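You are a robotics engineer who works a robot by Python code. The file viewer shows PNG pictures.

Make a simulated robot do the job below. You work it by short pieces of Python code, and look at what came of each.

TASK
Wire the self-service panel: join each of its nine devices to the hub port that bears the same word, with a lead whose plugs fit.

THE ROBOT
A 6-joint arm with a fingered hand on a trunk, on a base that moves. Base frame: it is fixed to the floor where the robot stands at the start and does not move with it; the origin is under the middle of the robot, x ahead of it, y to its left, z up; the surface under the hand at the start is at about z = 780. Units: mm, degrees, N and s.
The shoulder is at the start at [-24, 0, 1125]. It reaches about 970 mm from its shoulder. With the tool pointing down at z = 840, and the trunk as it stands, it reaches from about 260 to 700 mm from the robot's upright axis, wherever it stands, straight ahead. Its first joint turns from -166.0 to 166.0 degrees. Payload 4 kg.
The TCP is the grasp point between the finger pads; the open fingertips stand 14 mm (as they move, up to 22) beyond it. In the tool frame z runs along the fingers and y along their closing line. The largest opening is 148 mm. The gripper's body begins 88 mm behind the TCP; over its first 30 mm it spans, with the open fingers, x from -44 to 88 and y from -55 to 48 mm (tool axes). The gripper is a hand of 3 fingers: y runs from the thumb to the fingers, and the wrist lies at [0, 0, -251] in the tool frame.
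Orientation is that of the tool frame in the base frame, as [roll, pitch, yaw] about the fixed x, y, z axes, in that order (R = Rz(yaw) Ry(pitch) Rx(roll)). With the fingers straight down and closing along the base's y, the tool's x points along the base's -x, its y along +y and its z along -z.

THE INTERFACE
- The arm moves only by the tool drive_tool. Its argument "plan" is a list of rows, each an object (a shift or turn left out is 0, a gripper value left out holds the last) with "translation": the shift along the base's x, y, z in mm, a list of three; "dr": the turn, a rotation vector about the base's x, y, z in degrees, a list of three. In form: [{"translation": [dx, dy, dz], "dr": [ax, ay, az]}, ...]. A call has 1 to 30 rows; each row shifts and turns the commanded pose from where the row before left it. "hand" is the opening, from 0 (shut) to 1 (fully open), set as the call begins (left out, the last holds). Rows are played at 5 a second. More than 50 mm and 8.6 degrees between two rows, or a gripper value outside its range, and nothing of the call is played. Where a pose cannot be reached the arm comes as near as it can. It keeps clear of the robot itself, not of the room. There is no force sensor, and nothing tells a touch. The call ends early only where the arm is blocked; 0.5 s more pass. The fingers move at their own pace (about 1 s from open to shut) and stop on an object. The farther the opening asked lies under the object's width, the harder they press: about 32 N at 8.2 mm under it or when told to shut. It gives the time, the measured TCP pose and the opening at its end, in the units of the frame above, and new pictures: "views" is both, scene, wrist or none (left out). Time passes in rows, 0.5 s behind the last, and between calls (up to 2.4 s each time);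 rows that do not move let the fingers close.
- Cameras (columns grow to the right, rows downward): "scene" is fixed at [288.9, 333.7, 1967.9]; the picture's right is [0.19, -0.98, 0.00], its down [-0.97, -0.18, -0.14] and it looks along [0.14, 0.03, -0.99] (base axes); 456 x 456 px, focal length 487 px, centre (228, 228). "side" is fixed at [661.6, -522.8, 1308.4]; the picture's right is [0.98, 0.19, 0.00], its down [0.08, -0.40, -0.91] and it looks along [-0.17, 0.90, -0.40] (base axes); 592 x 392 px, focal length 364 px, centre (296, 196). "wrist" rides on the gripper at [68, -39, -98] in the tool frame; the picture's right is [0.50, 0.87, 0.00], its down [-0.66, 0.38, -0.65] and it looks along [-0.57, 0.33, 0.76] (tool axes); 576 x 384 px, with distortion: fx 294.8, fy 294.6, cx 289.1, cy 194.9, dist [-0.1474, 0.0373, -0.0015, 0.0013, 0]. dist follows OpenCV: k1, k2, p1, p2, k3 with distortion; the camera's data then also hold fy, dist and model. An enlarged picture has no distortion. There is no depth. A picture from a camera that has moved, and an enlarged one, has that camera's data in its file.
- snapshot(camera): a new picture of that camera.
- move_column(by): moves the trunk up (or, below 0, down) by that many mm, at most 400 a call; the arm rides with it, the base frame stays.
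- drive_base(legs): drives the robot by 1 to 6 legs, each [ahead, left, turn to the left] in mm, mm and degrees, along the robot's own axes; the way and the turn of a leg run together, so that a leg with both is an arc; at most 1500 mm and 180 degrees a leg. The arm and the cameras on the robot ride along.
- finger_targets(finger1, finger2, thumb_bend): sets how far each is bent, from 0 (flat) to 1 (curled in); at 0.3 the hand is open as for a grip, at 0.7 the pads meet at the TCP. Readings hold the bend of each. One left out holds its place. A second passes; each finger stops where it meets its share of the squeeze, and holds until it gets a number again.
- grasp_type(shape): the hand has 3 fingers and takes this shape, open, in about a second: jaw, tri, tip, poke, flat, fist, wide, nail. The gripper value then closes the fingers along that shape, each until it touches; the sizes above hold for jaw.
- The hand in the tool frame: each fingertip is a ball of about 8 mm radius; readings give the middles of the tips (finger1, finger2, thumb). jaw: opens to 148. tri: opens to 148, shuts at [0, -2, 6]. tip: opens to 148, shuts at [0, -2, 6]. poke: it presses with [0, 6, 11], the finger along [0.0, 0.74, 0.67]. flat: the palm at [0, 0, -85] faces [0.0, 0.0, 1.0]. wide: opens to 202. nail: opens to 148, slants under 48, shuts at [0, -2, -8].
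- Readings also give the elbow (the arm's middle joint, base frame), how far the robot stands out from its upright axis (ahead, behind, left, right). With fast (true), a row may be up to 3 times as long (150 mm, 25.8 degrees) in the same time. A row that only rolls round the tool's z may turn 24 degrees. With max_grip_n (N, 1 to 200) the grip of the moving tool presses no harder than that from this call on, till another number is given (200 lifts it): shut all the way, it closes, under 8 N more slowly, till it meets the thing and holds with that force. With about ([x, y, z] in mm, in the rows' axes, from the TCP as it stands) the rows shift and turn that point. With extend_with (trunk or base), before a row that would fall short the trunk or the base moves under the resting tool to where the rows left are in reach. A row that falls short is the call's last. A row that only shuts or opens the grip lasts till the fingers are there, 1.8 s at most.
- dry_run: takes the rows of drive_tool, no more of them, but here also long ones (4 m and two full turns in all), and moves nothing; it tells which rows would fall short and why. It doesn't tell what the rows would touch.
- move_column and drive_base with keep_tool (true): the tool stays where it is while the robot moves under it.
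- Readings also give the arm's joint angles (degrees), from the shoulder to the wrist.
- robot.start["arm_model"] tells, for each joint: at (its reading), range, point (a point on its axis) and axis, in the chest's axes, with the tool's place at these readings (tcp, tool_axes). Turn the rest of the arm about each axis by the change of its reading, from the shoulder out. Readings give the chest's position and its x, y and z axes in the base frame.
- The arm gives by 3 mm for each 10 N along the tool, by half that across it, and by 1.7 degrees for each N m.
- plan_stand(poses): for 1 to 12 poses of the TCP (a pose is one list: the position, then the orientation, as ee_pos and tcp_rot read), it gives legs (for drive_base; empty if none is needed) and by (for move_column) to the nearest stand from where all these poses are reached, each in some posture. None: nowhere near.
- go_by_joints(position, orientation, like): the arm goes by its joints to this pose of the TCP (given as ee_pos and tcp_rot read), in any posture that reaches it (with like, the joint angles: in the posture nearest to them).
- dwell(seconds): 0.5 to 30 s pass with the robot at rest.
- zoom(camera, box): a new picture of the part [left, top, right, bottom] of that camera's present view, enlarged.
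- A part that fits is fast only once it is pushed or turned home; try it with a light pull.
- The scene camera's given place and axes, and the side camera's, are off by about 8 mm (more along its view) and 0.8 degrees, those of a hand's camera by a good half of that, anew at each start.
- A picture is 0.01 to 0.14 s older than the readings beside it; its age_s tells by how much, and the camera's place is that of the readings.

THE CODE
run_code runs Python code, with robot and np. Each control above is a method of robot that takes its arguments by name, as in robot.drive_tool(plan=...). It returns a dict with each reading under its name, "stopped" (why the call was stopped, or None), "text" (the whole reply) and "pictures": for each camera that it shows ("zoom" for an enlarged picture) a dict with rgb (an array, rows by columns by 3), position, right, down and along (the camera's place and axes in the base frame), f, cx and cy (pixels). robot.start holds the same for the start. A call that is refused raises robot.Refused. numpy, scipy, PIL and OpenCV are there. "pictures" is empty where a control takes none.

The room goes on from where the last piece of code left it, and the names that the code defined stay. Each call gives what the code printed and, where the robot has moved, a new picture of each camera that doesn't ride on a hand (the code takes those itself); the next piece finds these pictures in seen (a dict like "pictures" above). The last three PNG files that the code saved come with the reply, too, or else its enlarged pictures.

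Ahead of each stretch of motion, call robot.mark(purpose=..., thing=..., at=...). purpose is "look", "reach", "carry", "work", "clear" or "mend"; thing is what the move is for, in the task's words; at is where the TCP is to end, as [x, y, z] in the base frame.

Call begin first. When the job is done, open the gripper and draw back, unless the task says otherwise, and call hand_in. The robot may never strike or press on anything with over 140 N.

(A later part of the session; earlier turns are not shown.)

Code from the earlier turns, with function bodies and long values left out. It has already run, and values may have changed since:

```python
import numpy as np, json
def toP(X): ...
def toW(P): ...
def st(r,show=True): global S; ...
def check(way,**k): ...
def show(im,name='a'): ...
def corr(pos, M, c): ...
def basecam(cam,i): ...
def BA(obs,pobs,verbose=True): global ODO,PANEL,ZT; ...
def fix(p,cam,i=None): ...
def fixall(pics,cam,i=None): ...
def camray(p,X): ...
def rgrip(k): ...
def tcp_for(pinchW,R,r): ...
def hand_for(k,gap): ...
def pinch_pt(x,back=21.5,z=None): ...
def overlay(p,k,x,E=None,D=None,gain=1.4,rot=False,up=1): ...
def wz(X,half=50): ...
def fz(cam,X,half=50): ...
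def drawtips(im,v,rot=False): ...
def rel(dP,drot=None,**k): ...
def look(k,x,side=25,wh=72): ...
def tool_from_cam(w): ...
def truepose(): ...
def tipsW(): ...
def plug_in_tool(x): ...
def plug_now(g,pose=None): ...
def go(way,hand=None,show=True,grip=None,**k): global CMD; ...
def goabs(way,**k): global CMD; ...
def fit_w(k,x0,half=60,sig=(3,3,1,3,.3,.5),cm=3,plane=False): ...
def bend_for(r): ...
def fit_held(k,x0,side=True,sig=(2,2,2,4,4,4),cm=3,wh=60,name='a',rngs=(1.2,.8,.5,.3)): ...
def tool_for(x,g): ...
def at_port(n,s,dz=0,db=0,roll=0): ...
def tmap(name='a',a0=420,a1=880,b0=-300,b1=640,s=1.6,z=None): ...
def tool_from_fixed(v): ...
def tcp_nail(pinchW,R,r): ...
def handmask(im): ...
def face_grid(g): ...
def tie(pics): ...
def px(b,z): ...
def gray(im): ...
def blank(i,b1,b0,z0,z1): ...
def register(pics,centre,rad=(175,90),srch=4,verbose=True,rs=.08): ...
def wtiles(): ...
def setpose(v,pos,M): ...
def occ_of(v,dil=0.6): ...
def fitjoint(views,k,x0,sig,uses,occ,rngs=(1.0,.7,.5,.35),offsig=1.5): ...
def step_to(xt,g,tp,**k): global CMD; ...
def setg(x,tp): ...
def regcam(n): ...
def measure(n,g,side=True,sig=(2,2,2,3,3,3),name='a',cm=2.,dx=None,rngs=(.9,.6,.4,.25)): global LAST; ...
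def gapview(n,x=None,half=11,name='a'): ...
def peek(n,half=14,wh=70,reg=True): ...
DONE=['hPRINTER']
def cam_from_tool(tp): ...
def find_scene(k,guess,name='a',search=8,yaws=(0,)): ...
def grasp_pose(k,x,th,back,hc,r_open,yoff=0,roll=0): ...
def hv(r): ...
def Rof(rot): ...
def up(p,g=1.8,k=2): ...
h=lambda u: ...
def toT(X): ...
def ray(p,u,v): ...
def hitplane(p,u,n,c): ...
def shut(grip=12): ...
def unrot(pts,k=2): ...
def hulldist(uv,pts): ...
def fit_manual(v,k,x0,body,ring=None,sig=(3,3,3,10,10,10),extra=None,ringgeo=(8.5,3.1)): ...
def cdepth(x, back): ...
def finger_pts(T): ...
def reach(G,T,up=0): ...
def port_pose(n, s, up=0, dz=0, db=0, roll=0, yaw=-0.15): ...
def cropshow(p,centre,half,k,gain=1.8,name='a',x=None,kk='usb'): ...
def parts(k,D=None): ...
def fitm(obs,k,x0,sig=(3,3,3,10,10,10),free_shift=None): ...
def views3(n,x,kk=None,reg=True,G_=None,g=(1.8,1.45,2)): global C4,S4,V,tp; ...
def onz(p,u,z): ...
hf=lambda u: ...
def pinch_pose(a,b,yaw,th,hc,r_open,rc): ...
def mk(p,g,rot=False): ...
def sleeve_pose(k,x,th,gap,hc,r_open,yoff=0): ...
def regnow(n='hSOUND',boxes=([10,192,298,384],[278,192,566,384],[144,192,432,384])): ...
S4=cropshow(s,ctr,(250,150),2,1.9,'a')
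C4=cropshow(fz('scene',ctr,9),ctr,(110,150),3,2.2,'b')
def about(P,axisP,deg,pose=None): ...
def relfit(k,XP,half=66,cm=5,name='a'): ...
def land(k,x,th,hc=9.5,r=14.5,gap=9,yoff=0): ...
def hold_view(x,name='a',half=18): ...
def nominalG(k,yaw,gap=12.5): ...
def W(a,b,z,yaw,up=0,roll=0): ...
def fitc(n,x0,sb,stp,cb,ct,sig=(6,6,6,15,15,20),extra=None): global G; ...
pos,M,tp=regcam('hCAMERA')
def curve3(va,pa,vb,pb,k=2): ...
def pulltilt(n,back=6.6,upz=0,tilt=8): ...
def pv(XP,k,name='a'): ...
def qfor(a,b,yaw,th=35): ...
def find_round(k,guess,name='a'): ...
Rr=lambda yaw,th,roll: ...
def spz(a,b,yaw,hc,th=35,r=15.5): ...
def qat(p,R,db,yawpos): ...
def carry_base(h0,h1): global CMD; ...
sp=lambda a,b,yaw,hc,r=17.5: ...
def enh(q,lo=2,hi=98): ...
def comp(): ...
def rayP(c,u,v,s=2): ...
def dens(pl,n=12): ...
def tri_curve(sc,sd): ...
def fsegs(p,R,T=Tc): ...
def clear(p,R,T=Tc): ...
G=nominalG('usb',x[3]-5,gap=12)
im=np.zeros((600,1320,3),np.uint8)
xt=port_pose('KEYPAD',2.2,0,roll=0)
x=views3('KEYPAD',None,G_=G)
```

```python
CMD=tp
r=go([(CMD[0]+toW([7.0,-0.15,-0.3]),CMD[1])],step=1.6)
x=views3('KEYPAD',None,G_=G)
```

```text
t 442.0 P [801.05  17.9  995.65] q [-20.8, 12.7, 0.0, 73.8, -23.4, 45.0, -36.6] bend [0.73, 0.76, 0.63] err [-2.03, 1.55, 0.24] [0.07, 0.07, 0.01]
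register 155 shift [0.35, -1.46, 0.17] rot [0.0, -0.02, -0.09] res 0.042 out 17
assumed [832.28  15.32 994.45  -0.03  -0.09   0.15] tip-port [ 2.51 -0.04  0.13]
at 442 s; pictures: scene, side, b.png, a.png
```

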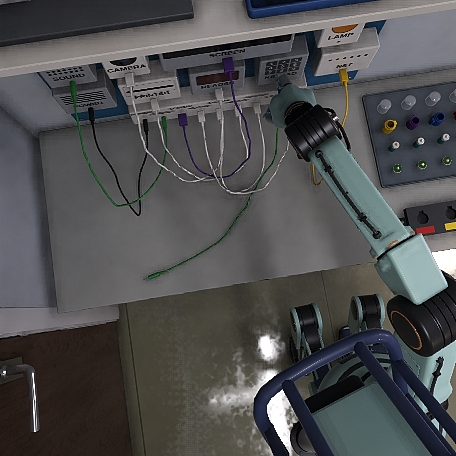

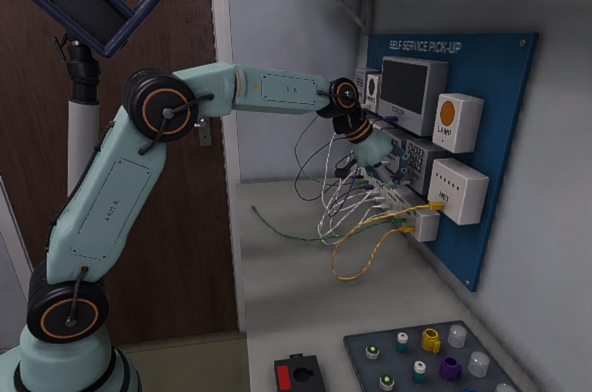

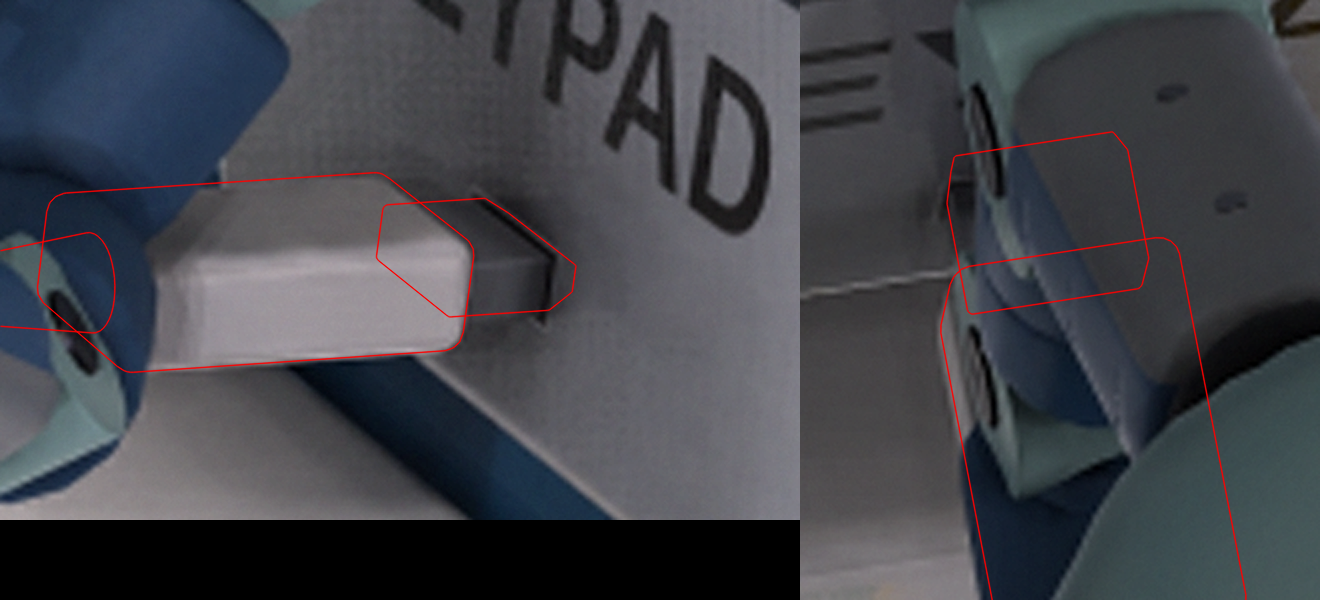

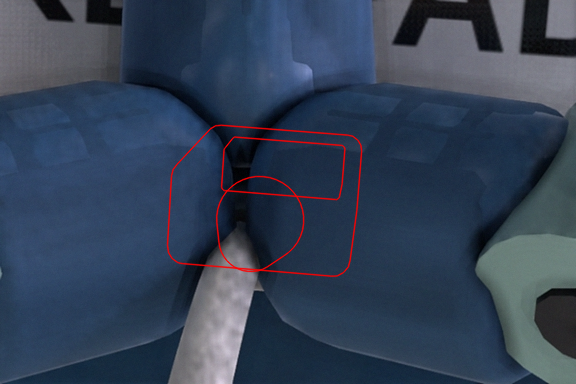

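```python
r=rel([10.7,0,-1.6],step=3.5)
x=views3('KEYPAD',port_pose('KEYPAD',-9))
print('deflection',toP(tp[0]-CMD[0]))
```

```text
t 443.4 P [808.64  17.38 994.87] q [-20.5, 14.2, 0.0, 71.5, -22.7, 45.8, -37.4] bend [0.74, 0.76, 0.63] err [-5.14, 1.03, 1.07] [0.17, 0.2, 0.06]
register 147 shift [0.27, -0.01, -0.04] rot [0.01, -0.17, -0.13] res 0.045 out 16
assumed [838.77  15.38 994.31  -0.15   0.     0.  ] tip-port [9. 0. 0.]
deflection [-4.83  0.64  1.04]
at 443 s; pictures: scene, side, b.png, a.png
```

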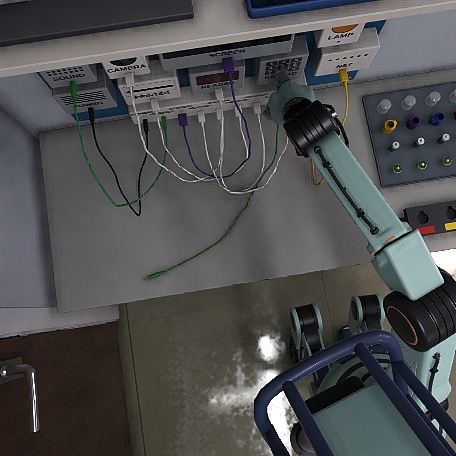

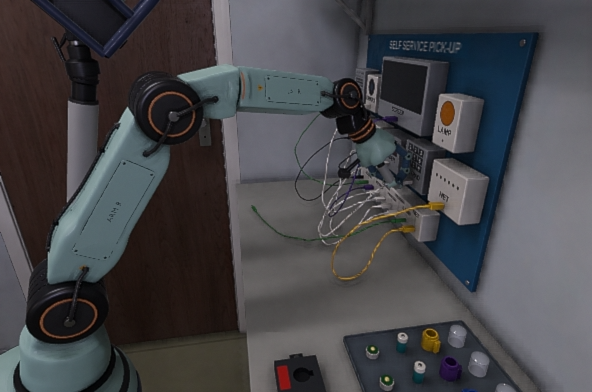

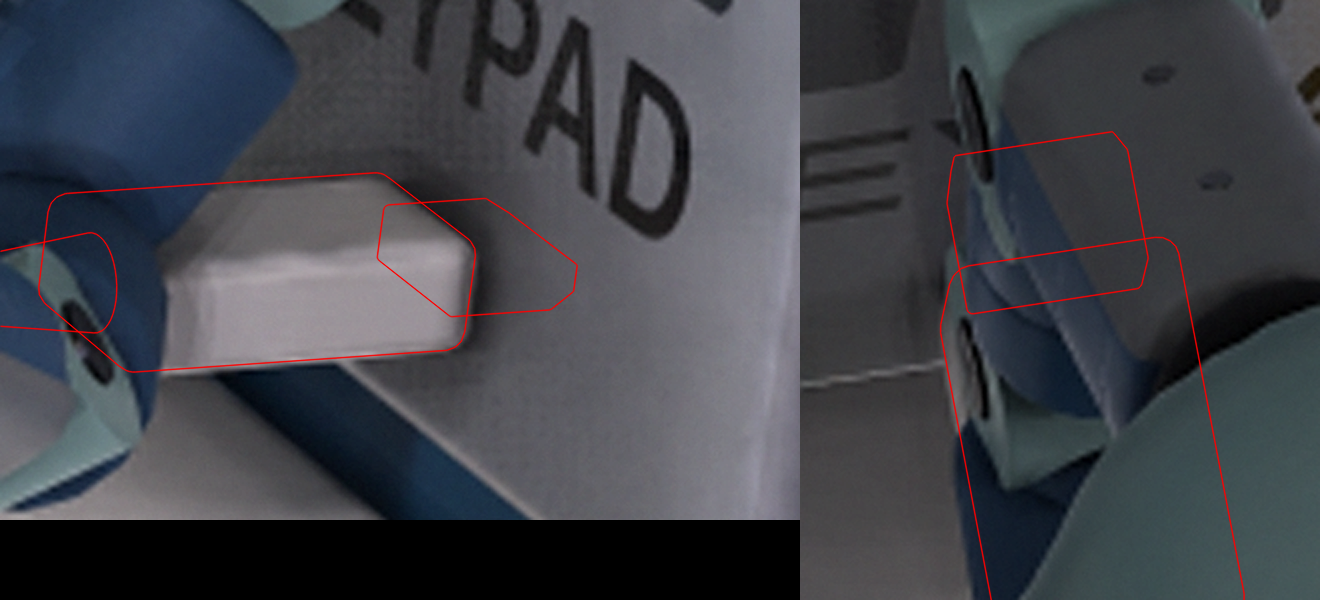

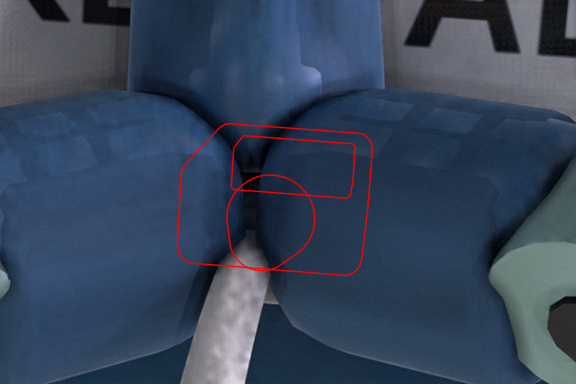

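```python
t_=pulltilt('KEYPAD',6.9,1.3,tilt=4)
```

```text
register 140 shift [1.27, -0.82, 0.68] rot [0.17, -0.07, -0.12] res 0.054 out 3
tcp-cmd [ 0.92  0.18 -0.16]
at 444 s; pictures: scene, side, b.png
```

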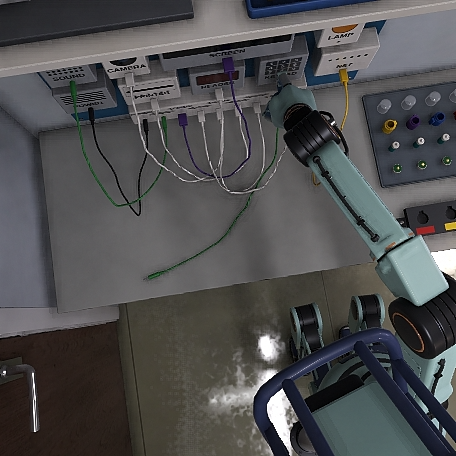

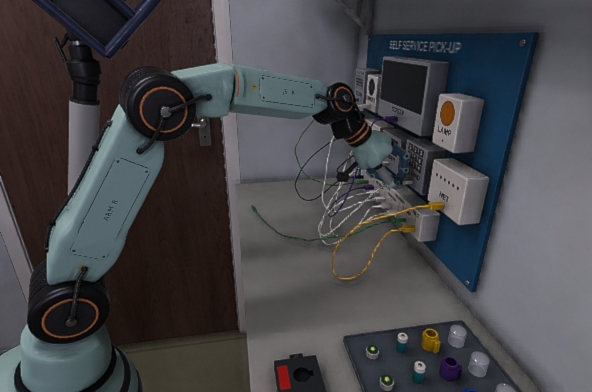

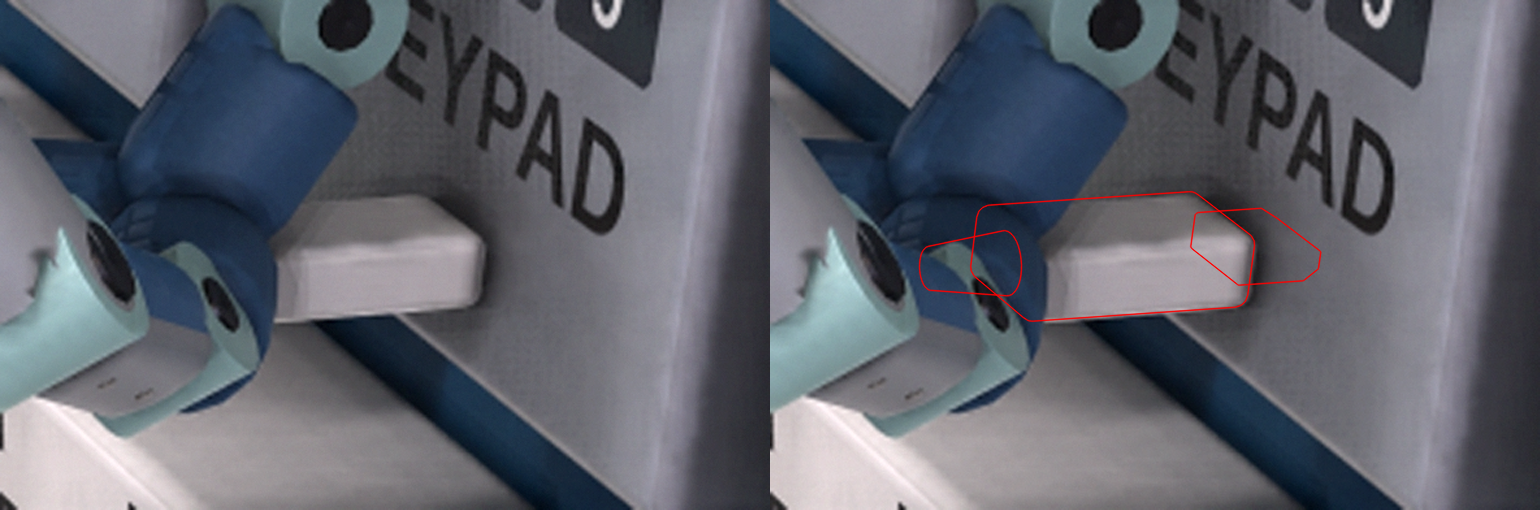

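```python
CMD=t_;DONE.append('KEYPAD');KK='jack'
XP,im=find_round('jack',(480,386,103),name='a')
pg,Rg=sleeve_pose('jack',XP,35,19.5,9.5,14.5); pre=pg+toW([0,0,18])
print(toP(pg))
p1=(CMD[0]+toW([-24,0,16]),CMD[1])
way=[p1,(toW([715,15,1030]),Rr(4,41,0)),(toW([615,60,1020]),Rr(22,38,0)),(toW([540,190,955]),Rr(60,35,0)),(toW([498,305,865]),Rr(97,35,0)),(pre,Rg)]
c_=check(way,step=42,ang=7.5);print(np.round(c_,1))
```

```text
scene [479.91 384.9  784.27 101.97  -0.     0.  ]
[487.58 348.73 786.37]
[[ -22.     8.6   79.9  -28.8   40.9  -31.3    0.   789.1   16.6 1008.8  618.9   17.8 1193.3]
 [ -22.8    2.2   86.2  -27.    41.2  -30.5    0.   749.4   12.7 1024.   582.1    7.7 1211.1]
 [ -24.4   -3.3   92.3  -25.4   41.1  -29.7    0.   709.6   17.1 1030.   546.1    2.9 1219.9]
 [ -26.5   -8.1   98.3  -21.6   39.9  -36.2    0.   669.1   34.  1027.5  512.     1.6 1220.7]
 [ -29.1  -12.1  103.4  -18.    39.2  -42.5    0.   630.3   52.1 1022.7  482.     2.4 1219. ]
 [ -30.6  -14.4  106.7  -13.    38.5  -50.9    0.   602.5   68.4 1016.7  464.     2.  1215.2]
 [ -32.3  -14.8  108.7   -8.2   37.4  -59.4    0.   582.7   90.4 1007.   455.5    8.2 1207.1]
 [ -34.2  -13.6  109.5   -3.5   36.5  -67.7    0.   568.1  117.3  994.3  454.    20.8 1196. ]
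 [ -36.1  -11.3  109.5    1.2   35.7  -76.2    0.   556.7  146.1  979.8  457.5   37.2 1183. ]
 [ -37.6   -8.5  108.8    6.3   35.5  -85.3    0.   546.5  174.2  964.4  463.8   54.9 1169.1]
 [ -38.8   -5.6  108.1   11.6   35.7  -95.     0.   535.9  199.1  949.3  470.2   71.  1154.9]
 [ -39.7   -2.6  107.1   16.9   36.3 -105.     0.   526.   222.5  934.1  477.5   87.  1139.7]
 [ -40.5    0.9  105.6   21.6   37.4 -114.6    0.   517.3  245.4  917.8  486.7  104.7 1123.4]
 [ -41.3    5.   103.4   25.4   39.1 -123.6    0.   509.4  268.2  899.7  497.2  124.7 1105.3]
 [ -42.2    9.6  100.6   28.4   41.  -131.7    0.   502.1  291.2  878.9  508.7  147.4 1084.5]
 [ -43.4   14.3   98.1   30.2   41.6 -137.4    0.   495.3  314.8  853.7  515.7  172.3 1059.3]
 [ -44.8   19.4   96.5   32.1   39.4 -141.1    0.   489.6  339.   819.4  516.8  197.6 1025. ]
 [ -45.3   21.6   95.6   32.9   38.6 -142.7    0.   487.6  348.7  804.4  517.4  207.9 1010. ]]
at 444 s; pictures: a.png
```

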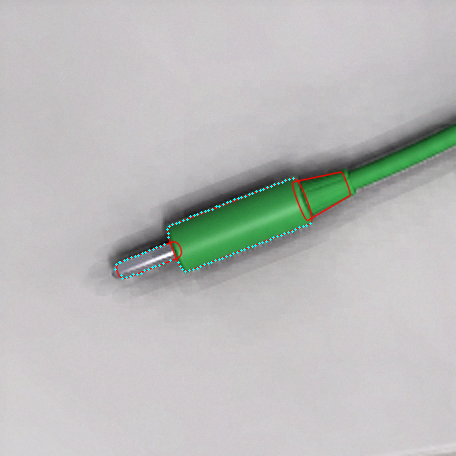

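```python
robot.mark(purpose='clear',thing='KEYPAD device plug',at=[float(v) for v in p1[0]])
r=go([p1],hand=hv(14.5),step=14)
robot.mark(purpose='reach',thing='second green jack plug of the LAMP lead',at=[float(v) for v in pg])
r=go(way[1:],step=42,ang=7.5)
x=relfit('jack',XP)
gapview('KEYPAD',name='b')
```

```text
t 445.5 P [ 782.98   17.89 1012.24] q [-22.5, 7.8, 0.0, 80.5, -29.3, 41.0, -30.8] bend [0.72, 0.72, 0.6] err [-0.96, 1.36, 0.93] [0.05, -0.18, 0.09]
t 449.6 P [487.62 350.07 804.2 ] q [-45.2, 21.9, 0.0, 95.1, 33.4, 39.2, -143.3] bend [0.72, 0.72, 0.6] err [0.04, 1.34, -0.17] [0.21, 0.13, 0.39]
plug in the command frame [481.22 383.27 785.08 101.64   0.28  -0.05] minus scene [ 1.31 -1.62  0.81 -0.34] 47
at 450 s; pictures: scene, side, a.png, b.png
```

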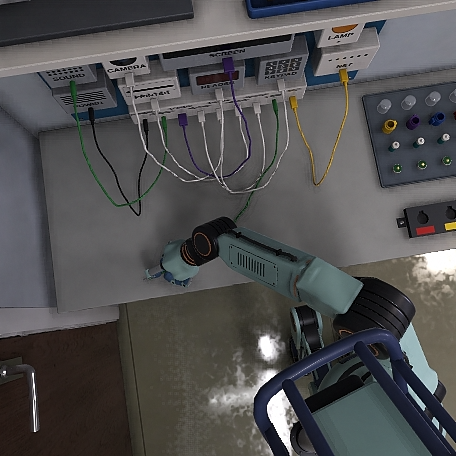

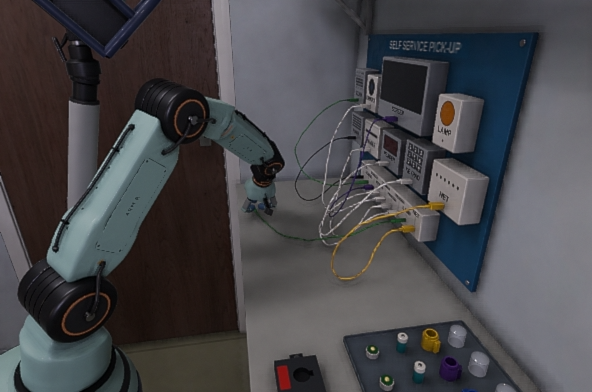

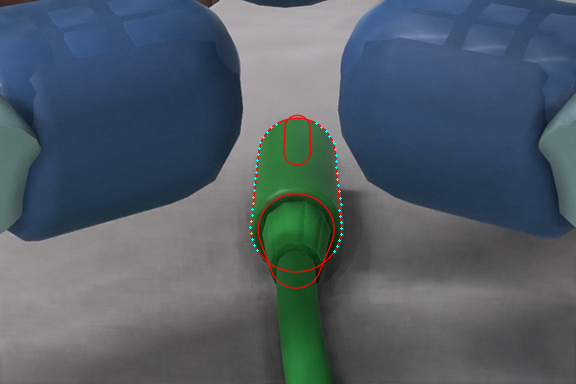

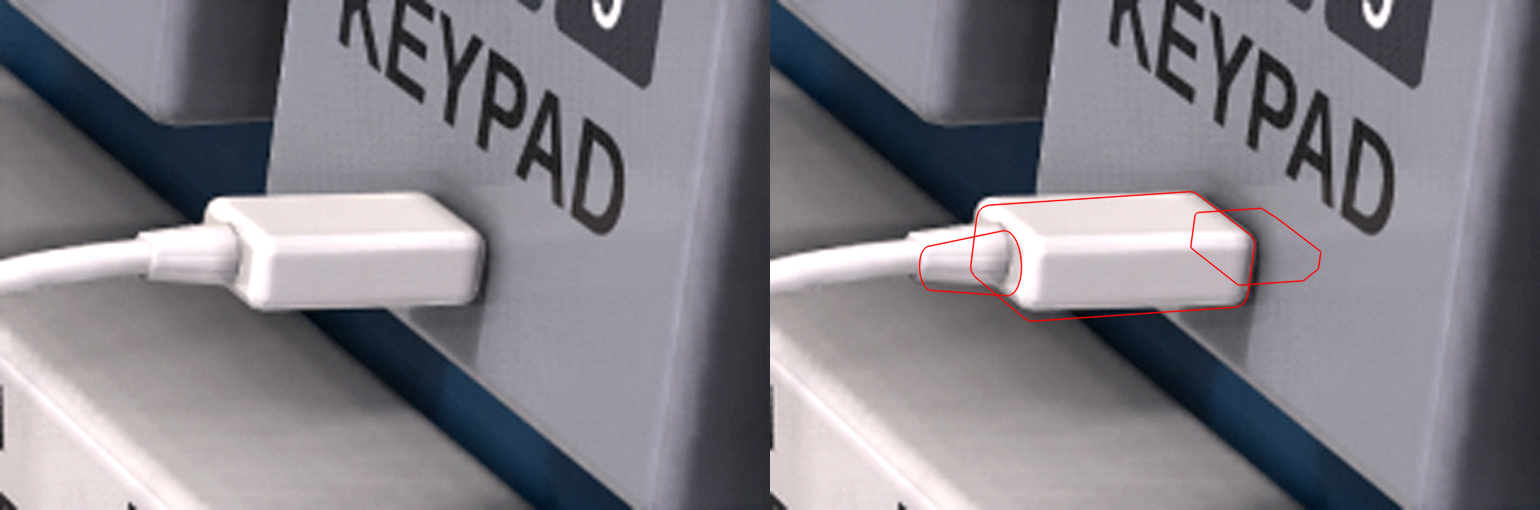

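```python
r=go(land('jack',x,35,hc=9.0,gap=9.3),step=6,ang=3.5)
r=robot.drive_tool(plan=[dict(translation=[0,0,0],dr=[0,0,0])]*3,hand=0,max_grip_n=12);st(r,False);print(r['time_s'],r['stopped'])
pv(XP,'jack')
```

```text
t 451.0 P [485.   358.56 785.39] q [-45.7, 23.9, 0.0, 95.1, 34.6, 37.0, -144.1] bend [0.72, 0.72, 0.6] err [-1.62, 1.51, -1.05] [0.34, 0.22, 0.14]
452.4 None
f2-f1 13.5 f2-th 13.6 f1-th 17.6 [-1.54  1.38 -1.06]
at 452 s; pictures: scene, side, a.png
```

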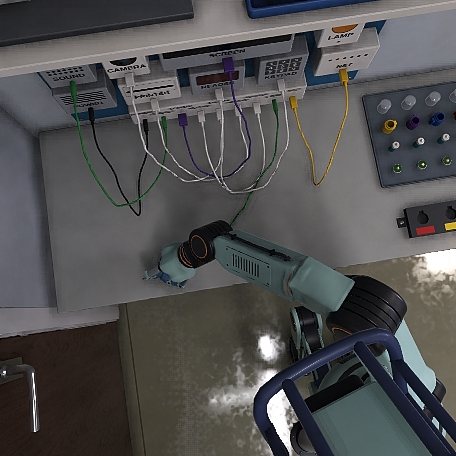

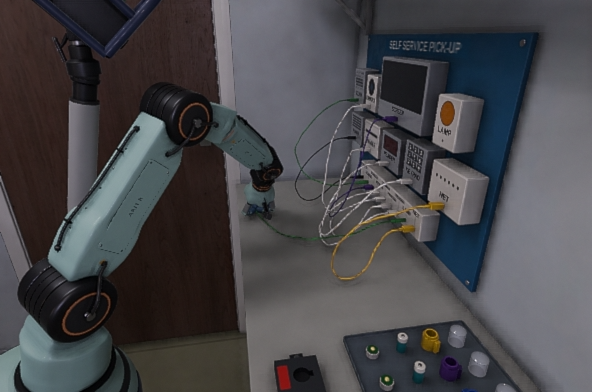

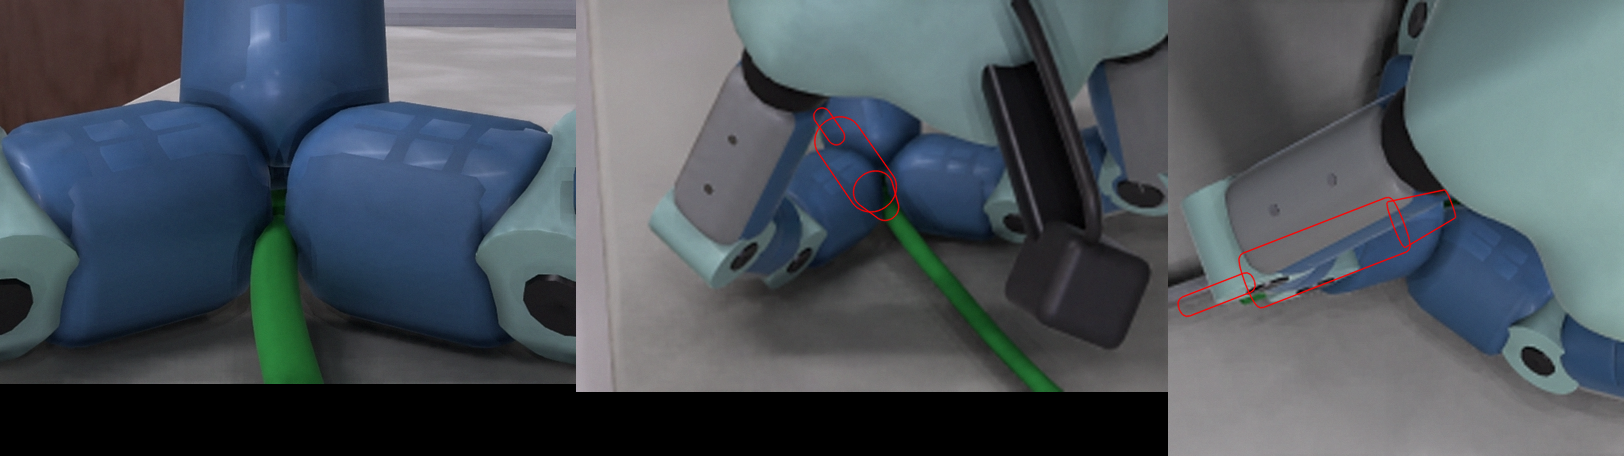

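```python
G=nominalG('jack',x[3]-2,gap=12)
robot.mark(purpose='carry',thing='green jack plug to the LAMP device port',at=[float(v) for v in tool_for(port_pose('LAMP',16),G)[0]])
r=rel([2,-6,22],step=9)
hold_view(plug_now(G,CMD))
way=[W(500,330,865,88),W(530,190,935,55),W(555,40,985,22),W(610,-65,1070,4),W(725,-85,1128,0),tool_for(port_pose('LAMP',17,0,roll=0),G)]
c_=check(way+[tool_for(port_pose('LAMP',-17,5,roll=0),G)],step=30,ang=6);print(np.round(c_,1)[::2], c_[:,6].max())
```

```text
t 453.5 P [488.11 351.75 806.94] q [-45.4, 21.8, 0.0, 94.7, 32.9, 39.2, -142.1] bend [0.73, 0.76, 0.63] err [-0.51, 0.7, -1.5] [0.34, 0.08, 0.23]
[[ -45.2   19.1   96.6   31.5   38.5 -138.9    0.   490.9  340.9  821.9  514.   198.8 1027.5]
 [ -43.6   10.6  101.9   28.2   37.1 -129.5    0.   498.3  301.2  864.4  499.4  157.2 1070. ]
 [ -42.     2.2  108.4   23.    33.5 -116.4    0.   503.8  255.8  894.   475.9  114.5 1099.6]
 [ -40.2   -5.7  113.9   15.4   31.3 -101.2    0.   508.1  206.5  918.   451.9   74.  1123.6]
 [ -38.3  -12.6  117.8    5.9   30.9  -84.6    0.   512.6  157.3  939.2  430.4   39.1 1144.8]
 [ -36.1  -18.7  120.8   -3.6   32.2  -68.3    0.   515.4  107.1  956.2  410.8    8.2 1161.8]
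 [ -33.4  -23.5  122.1  -11.7   35.1  -53.9    0.   519.7   57.8  972.6  397.1  -17.7 1178.2]
 [ -29.4  -26.2  120.1  -15.2   39.8  -46.1    0.   530.9   12.4  996.3  396.7  -39.8 1201.9]
 [ -21.8  -27.2  114.1  -11.8   45.8  -48.4    0.   548.8  -35.7 1034.4  408.8  -69.5 1240. ]
 [ -17.   -23.9  104.8  -11.8   51.6  -46.3    0.   579.4  -67.1 1071.6  436.3  -82.  1277.2]
 [ -13.2  -16.7   91.9   -8.9   56.8  -49.9    0.   627.3  -77.8 1105.7  483.7  -88.3 1311.3]
 [ -10.8   -7.5   77.6   -7.6   61.7  -51.2    0.   683.4  -83.7 1128.4  539.5  -89.6 1334. ]
 [  -9.1    2.2   65.3   -6.3   64.2  -52.9    0.   741.   -85.2 1125.2  597.1  -90.1 1330.8]
 [  -8.1   10.6   55.4   -6.    62.3  -53.8    0.   800.2  -84.3 1118.   644.8  -88.9 1315.1]] 3.804782374994431e-11
at 454 s; pictures: scene, side, a.png
```

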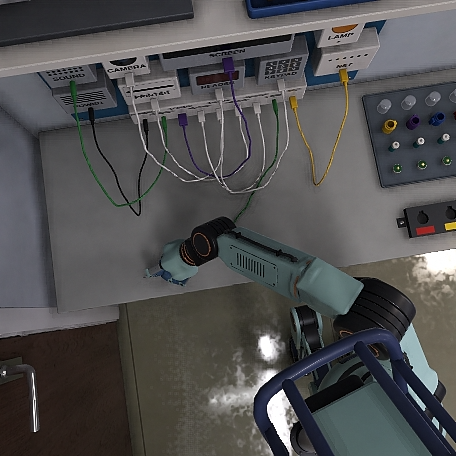

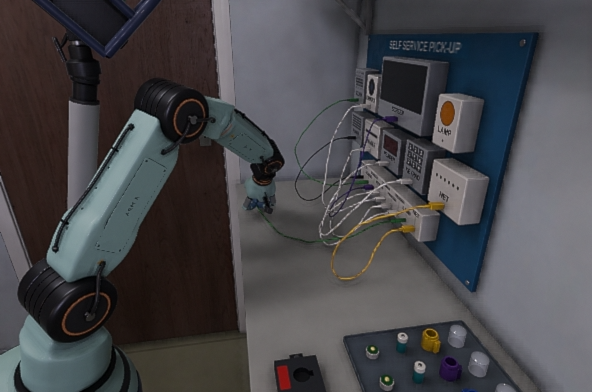

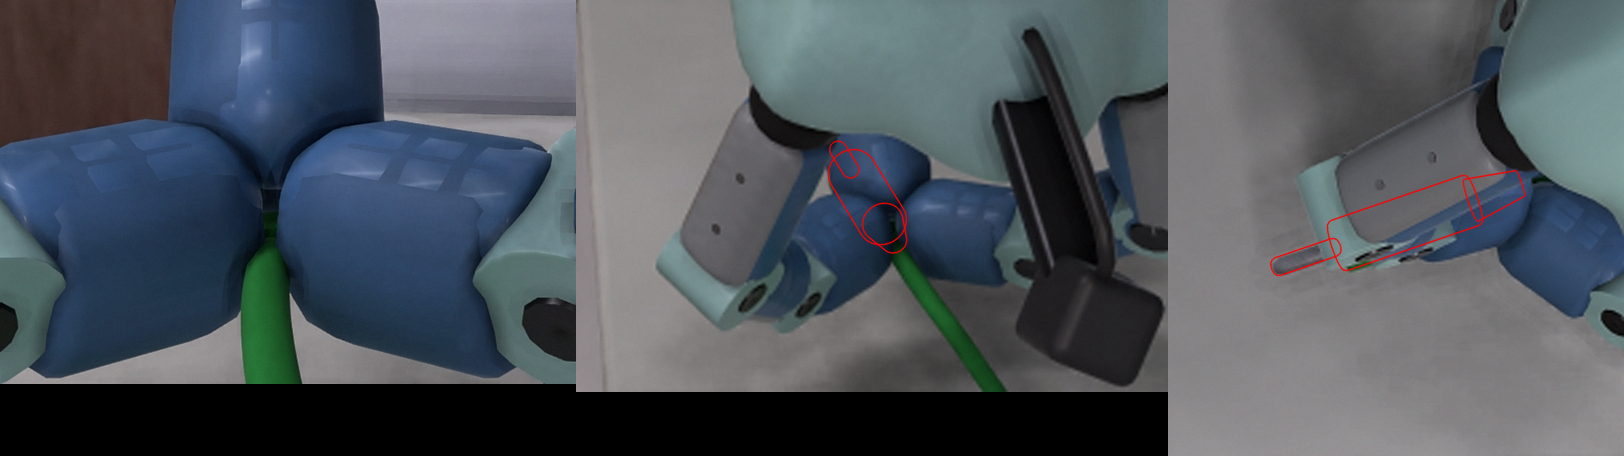

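```python
way=[W(502,330,865,88),W(545,195,940,55),W(598,45,1000,22),W(655,-62,1085,4),W(745,-85,1125,0),tool_for(port_pose('LAMP',17,0,roll=0),G)]
c_=check(way,step=30,ang=6);print(np.round(c_,1)[::3], c_[:,6].max())
r=go(way,step=30,ang=6)
x=views3('LAMP',None,G_=G)
```

```text
[[ -45.1   19.1   96.6   31.5   38.5 -138.9    0.   491.1  340.7  821.8  514.1  198.6 1027.4]
 [ -42.6    6.6  104.7   25.9   35.6 -123.2    0.   504.7  279.1  881.   491.1  135.8 1086.6]
 [ -39.7   -4.7  111.9   15.4   32.2 -101.2    0.   518.1  208.8  921.6  461.1   76.6 1127.2]
 [ -35.8  -13.3  115.3    2.3   33.   -77.9    0.   535.6  135.8  956.3  440.8   27.5 1161.9]
 [ -30.2  -18.7  115.    -7.9   37.   -58.8    0.   558.4   60.5  986.8  434.8  -13.4 1192.4]
 [ -22.1  -20.7  108.5   -9.6   44.7  -52.5    0.   585.3  -11.2 1033.1  447.6  -53.2 1238.7]
 [ -14.8  -16.7   95.    -9.6   53.9  -49.4    0.   626.7  -64.9 1088.   483.4  -79.5 1293.6]
 [ -10.1   -3.7   73.2   -7.    62.2  -52.     0.   707.   -83.6 1125.8  563.2  -89.3 1331.4]
 [  -8.4    9.1   55.9   -5.6   66.6  -53.8    0.   777.9  -84.3 1120.5  634.   -88.9 1326.1]] 1.0743491735851508e-11
t 459.1 P [ 777.75  -84.1  1119.11] q [-8.5, 9.2, 0.0, 55.7, -5.7, 66.6, -54.0] bend [0.73, 0.75, 0.63] err [-0.13, 0.18, -1.4] [-0.07, -0.06, 0.23]
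register 130 shift [-0.05, -1.04, 1.6] rot [0.09, 0.03, -0.1] res 0.06 out 27
assumed [ 808.67  -85.27 1119.33    0.14   -0.03   -0.16] tip-port [-17.33  -0.55  -0.01]
at 459 s; pictures: scene, side, b.png, a.png
```

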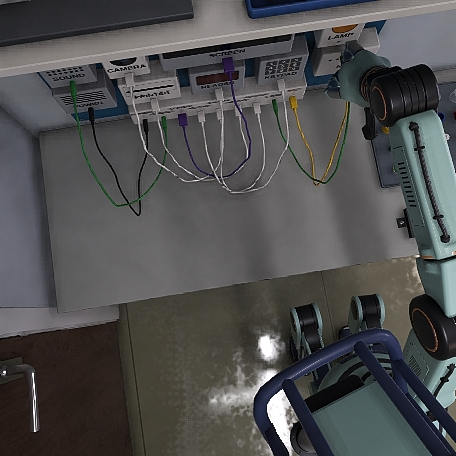

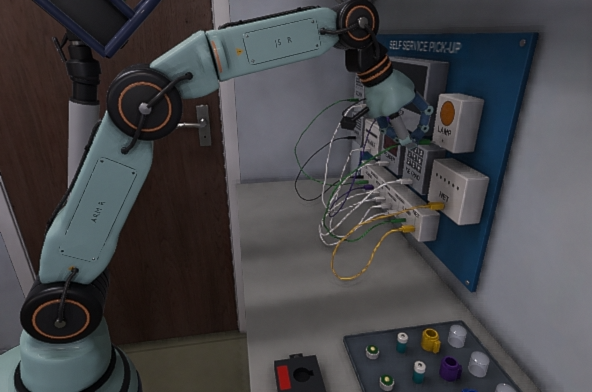

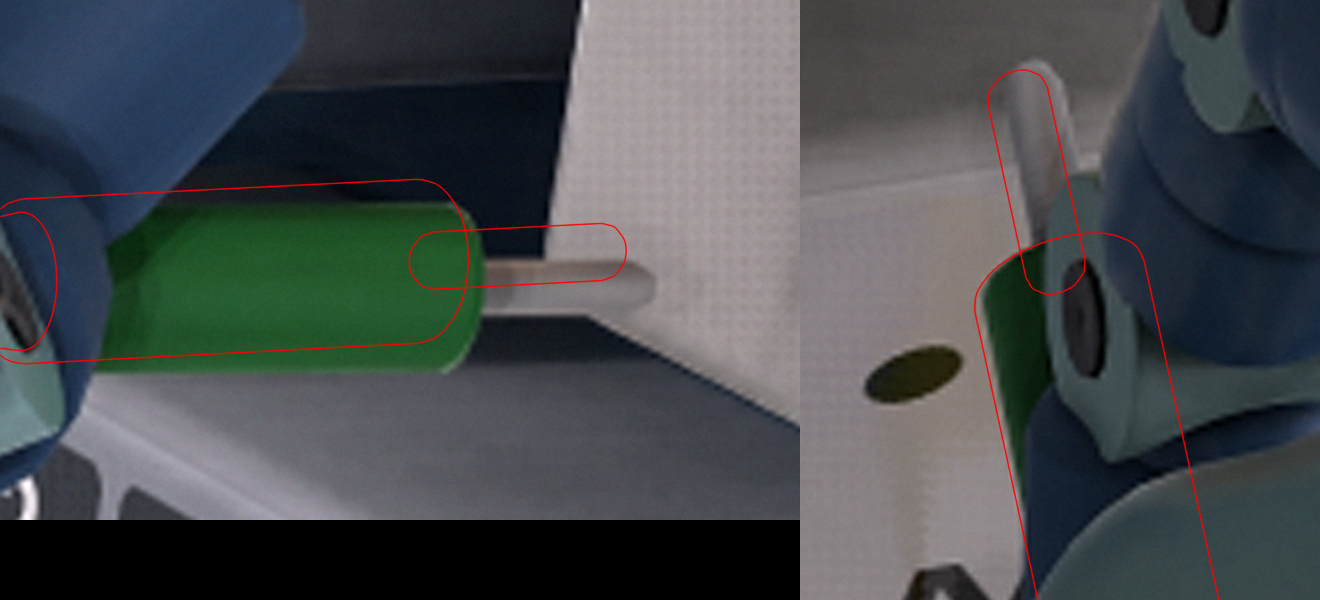

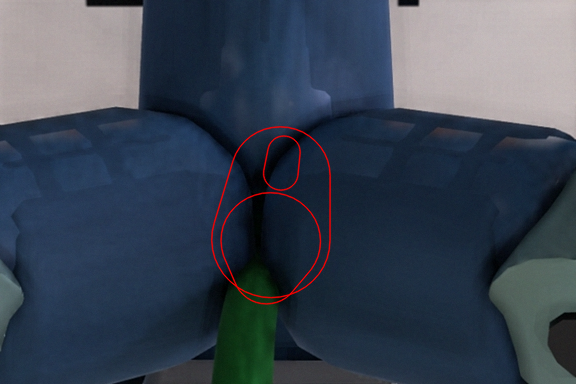

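```python
x=fitc('LAMP',x+[1,0,-1.7,0,-2.5,0],
 [(170,205),(300,204),(440,203),(470,215),(485,275),(478,335),(440,373),(300,373),(110,374)],
 [(500,260),(560,260),(625,260),(500,317),(570,316),(625,315)],
 [(984,320),(1000,385),(1017,455),(990,277),(1015,254)],
 [(1005,100),(1018,170),(1030,225),(1062,82),(1072,135)],sig=(6,6,6,15,15,.01))
```

```text
fit [ 809.64  -86.54 1117.84   -1.85   -2.07   -0.16    0.04   -0.01   -0.02    0.04] sd [0.29 0.29 0.3  0.63 0.45 0.01] 
 res [0.5, 0.7, 0.9, 0.9, -1.0, 0.1, 1.0, 0.6, 0.6, -0.1, -0.2, -0.2, 0.1, -0.1, -0.1, 1.3, 0.3, -0.8, 0.3, -0.3, -0.2, -0.2, -0.5, 0.1, -0.2]
tips [[-39.9, 8.6, 4.0], [-33.3, 0.7, 12.1], [-39.6, -8.1, 6.1]] theta_eff 36.9 knuckles [-22.5 -21.1]
tip end - port [-16.38  -2.24  -1.95]
at 459 s; pictures: b.png
```

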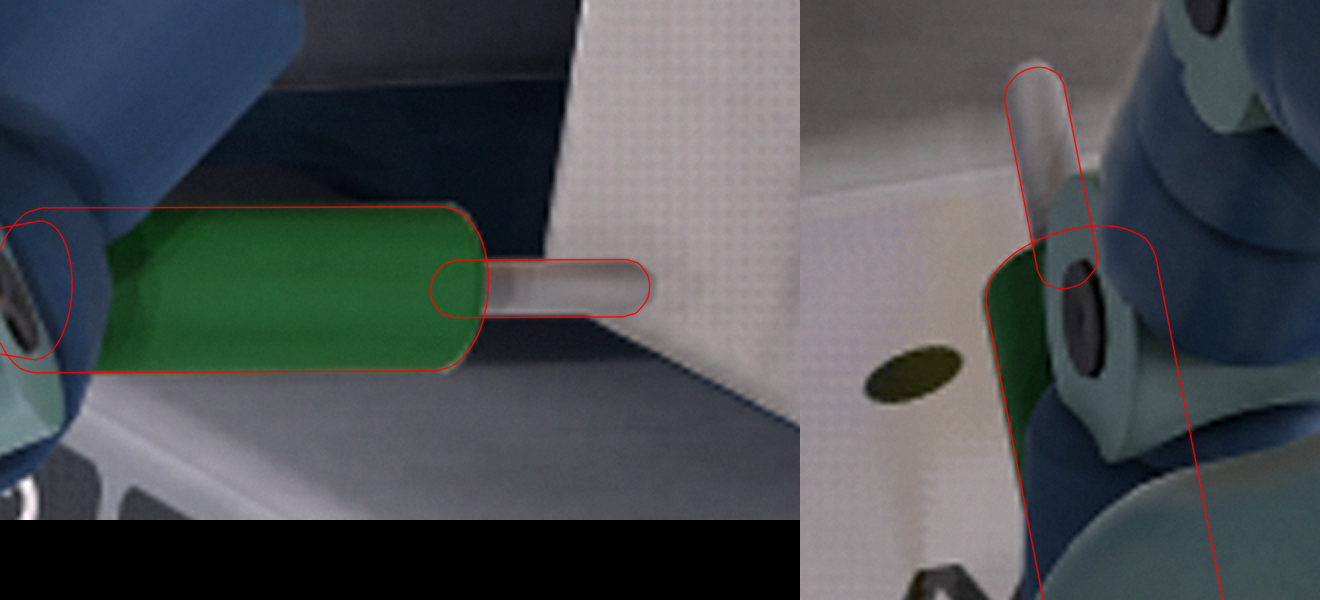

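```python
xt=port_pose('LAMP',2.8,0,roll=0)
robot.mark(purpose='work',thing='green jack plug into the LAMP device port',at=[float(v) for v in tool_for(port_pose('LAMP',-12.5),G)[0]])
r=step_to(xt,G,tp,step=4,ang=2.5)
x=views3('LAMP',None,G_=G)
```

```text
t 460.8 P [ 789.48  -83.25 1120.38] q [-7.9, 10.1, 0.0, 55.1, -4.4, 64.2, -56.0] bend [0.73, 0.75, 0.63] err [-1.53, 0.87, -0.48] [0.1, 0.02, -0.26]
register 96 shift [0.58, -0.51, 0.6] rot [0.1, -0.03, 0.09] res 0.059 out 6
assumed [ 822.2   -84.54 1119.17   -0.46   -0.12    0.18] tip-port [-3.8   0.06 -0.2 ]
at 461 s; pictures: scene, side, b.png, a.png
```

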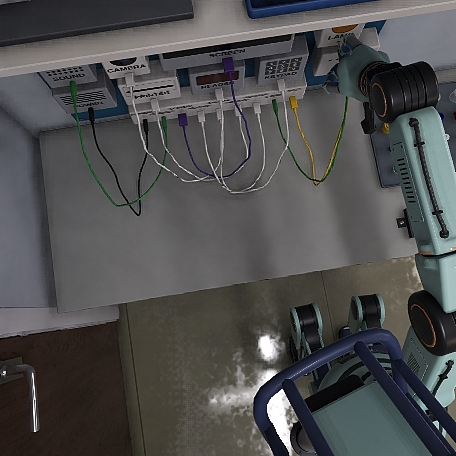

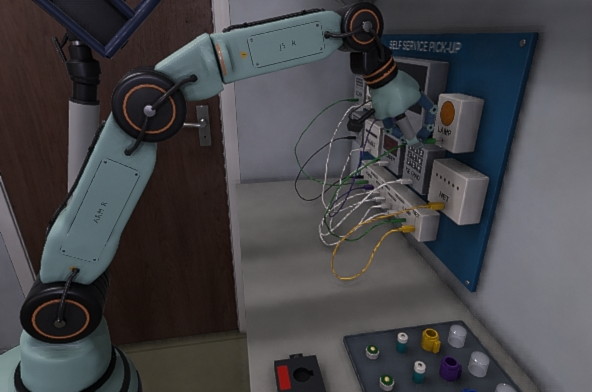

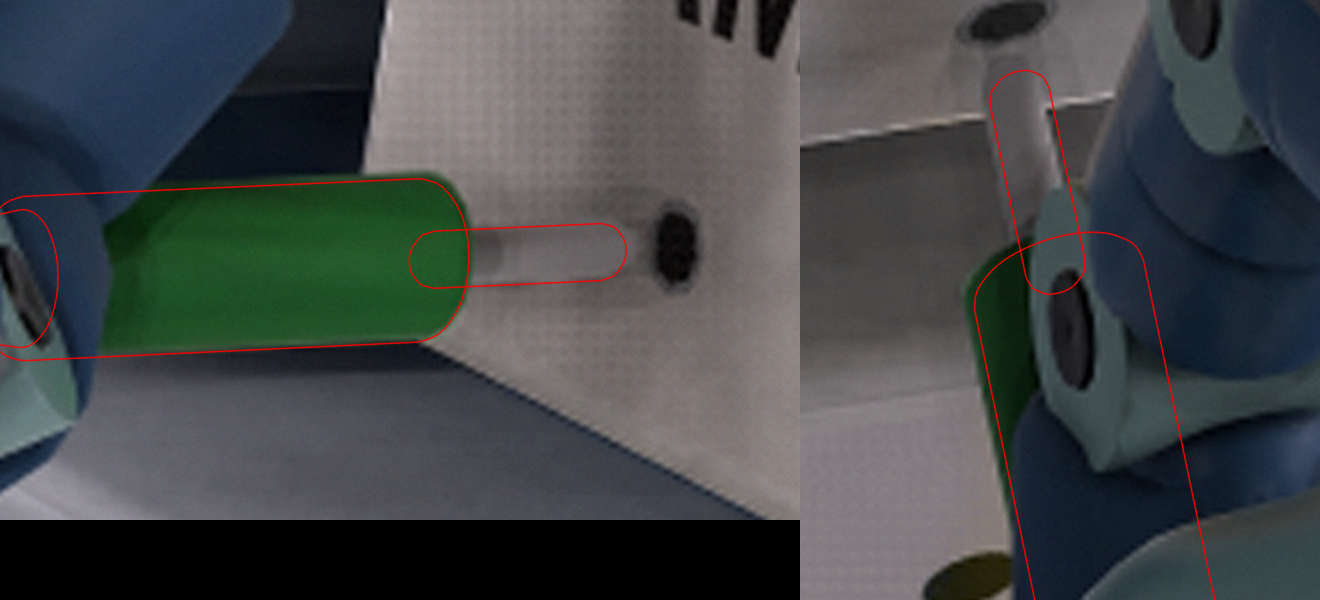

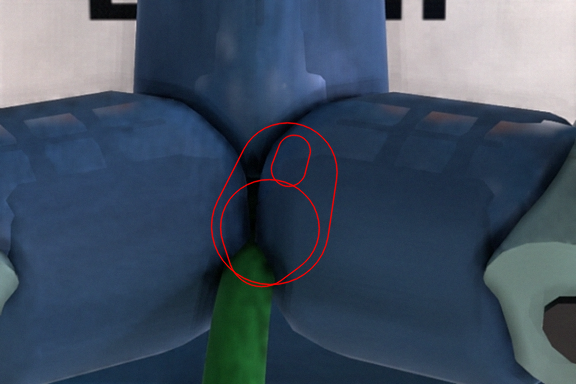

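```python
CMD=tp
r=go([(CMD[0]+toW([7.6,-0.25,-0.1]),CMD[1])],step=1.7)
x=views3('LAMP',None,G_=G)
```

```text
t 462.4 P [ 795.99  -82.47 1120.26] q [-7.6, 11.5, 0.0, 52.6, -3.7, 65.2, -57.0] bend [0.73, 0.75, 0.63] err [-1.63, 1.6, -0.4] [-0.21, -0.1, 0.51]
register 81 shift [0.57, -1.9, 1.81] rot [0.11, 0.03, 0.15] res 0.049 out 7
assumed [ 828.7   -84.73 1120.24    0.05   -0.13    0.12] tip-port [ 2.7  -0.02  0.88]
at 462 s; pictures: scene, side, b.png, a.png
```

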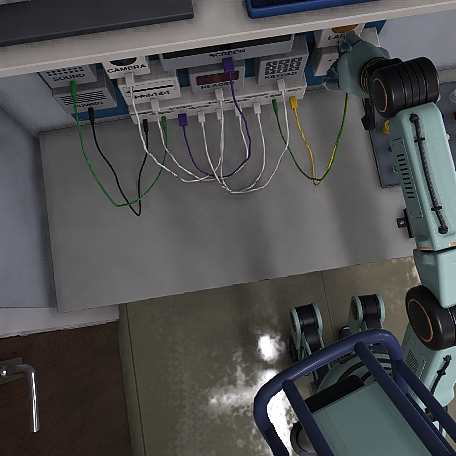

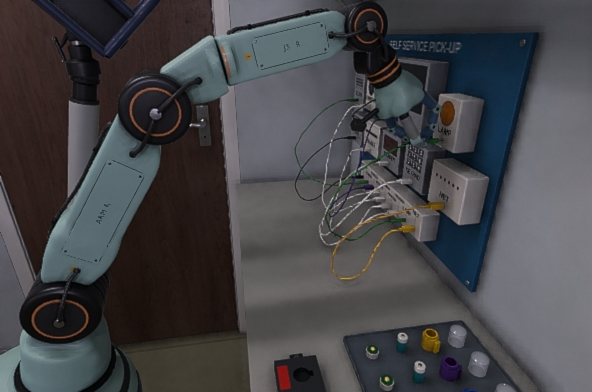

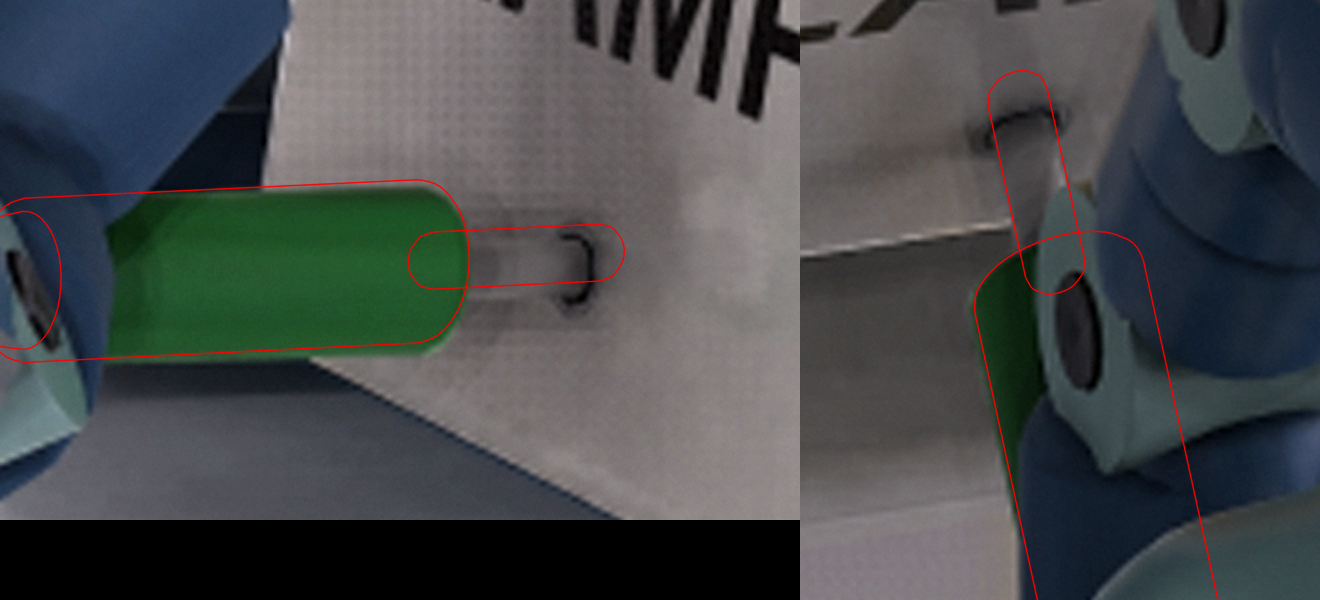

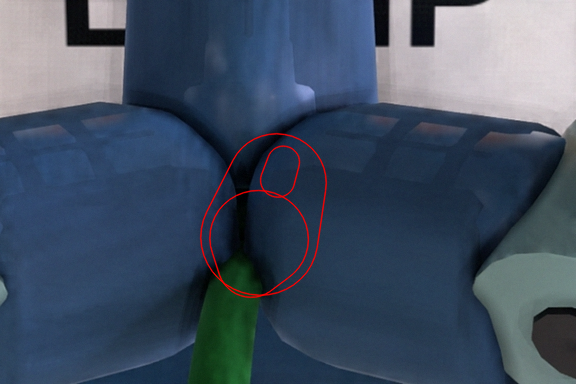

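```python
r=rel([14.5,0,-2.2],step=3.5)
x=views3('LAMP',port_pose('LAMP',-12.5))
print('deflection',toP(tp[0]-CMD[0]))
```

```text
t 463.9 P [ 808.02  -82.86 1120.57] q [-7.3, 14.5, 0.0, 48.1, -3.4, 66.9, -57.4] bend [0.73, 0.76, 0.63] err [-4.1, 1.21, 2.11] [-0.03, -0.05, 0.57]
register 69 shift [-0.03, -2.02, 0.21] rot [0.08, -0.02, 0.06] res 0.063 out 0
assumed [ 838.5   -84.67 1119.34   -0.15    0.      0.  ] tip-port [12.5  0.   0. ]
deflection [-4.16 -0.84  2.15]
at 464 s; pictures: scene, side, b.png, a.png
```

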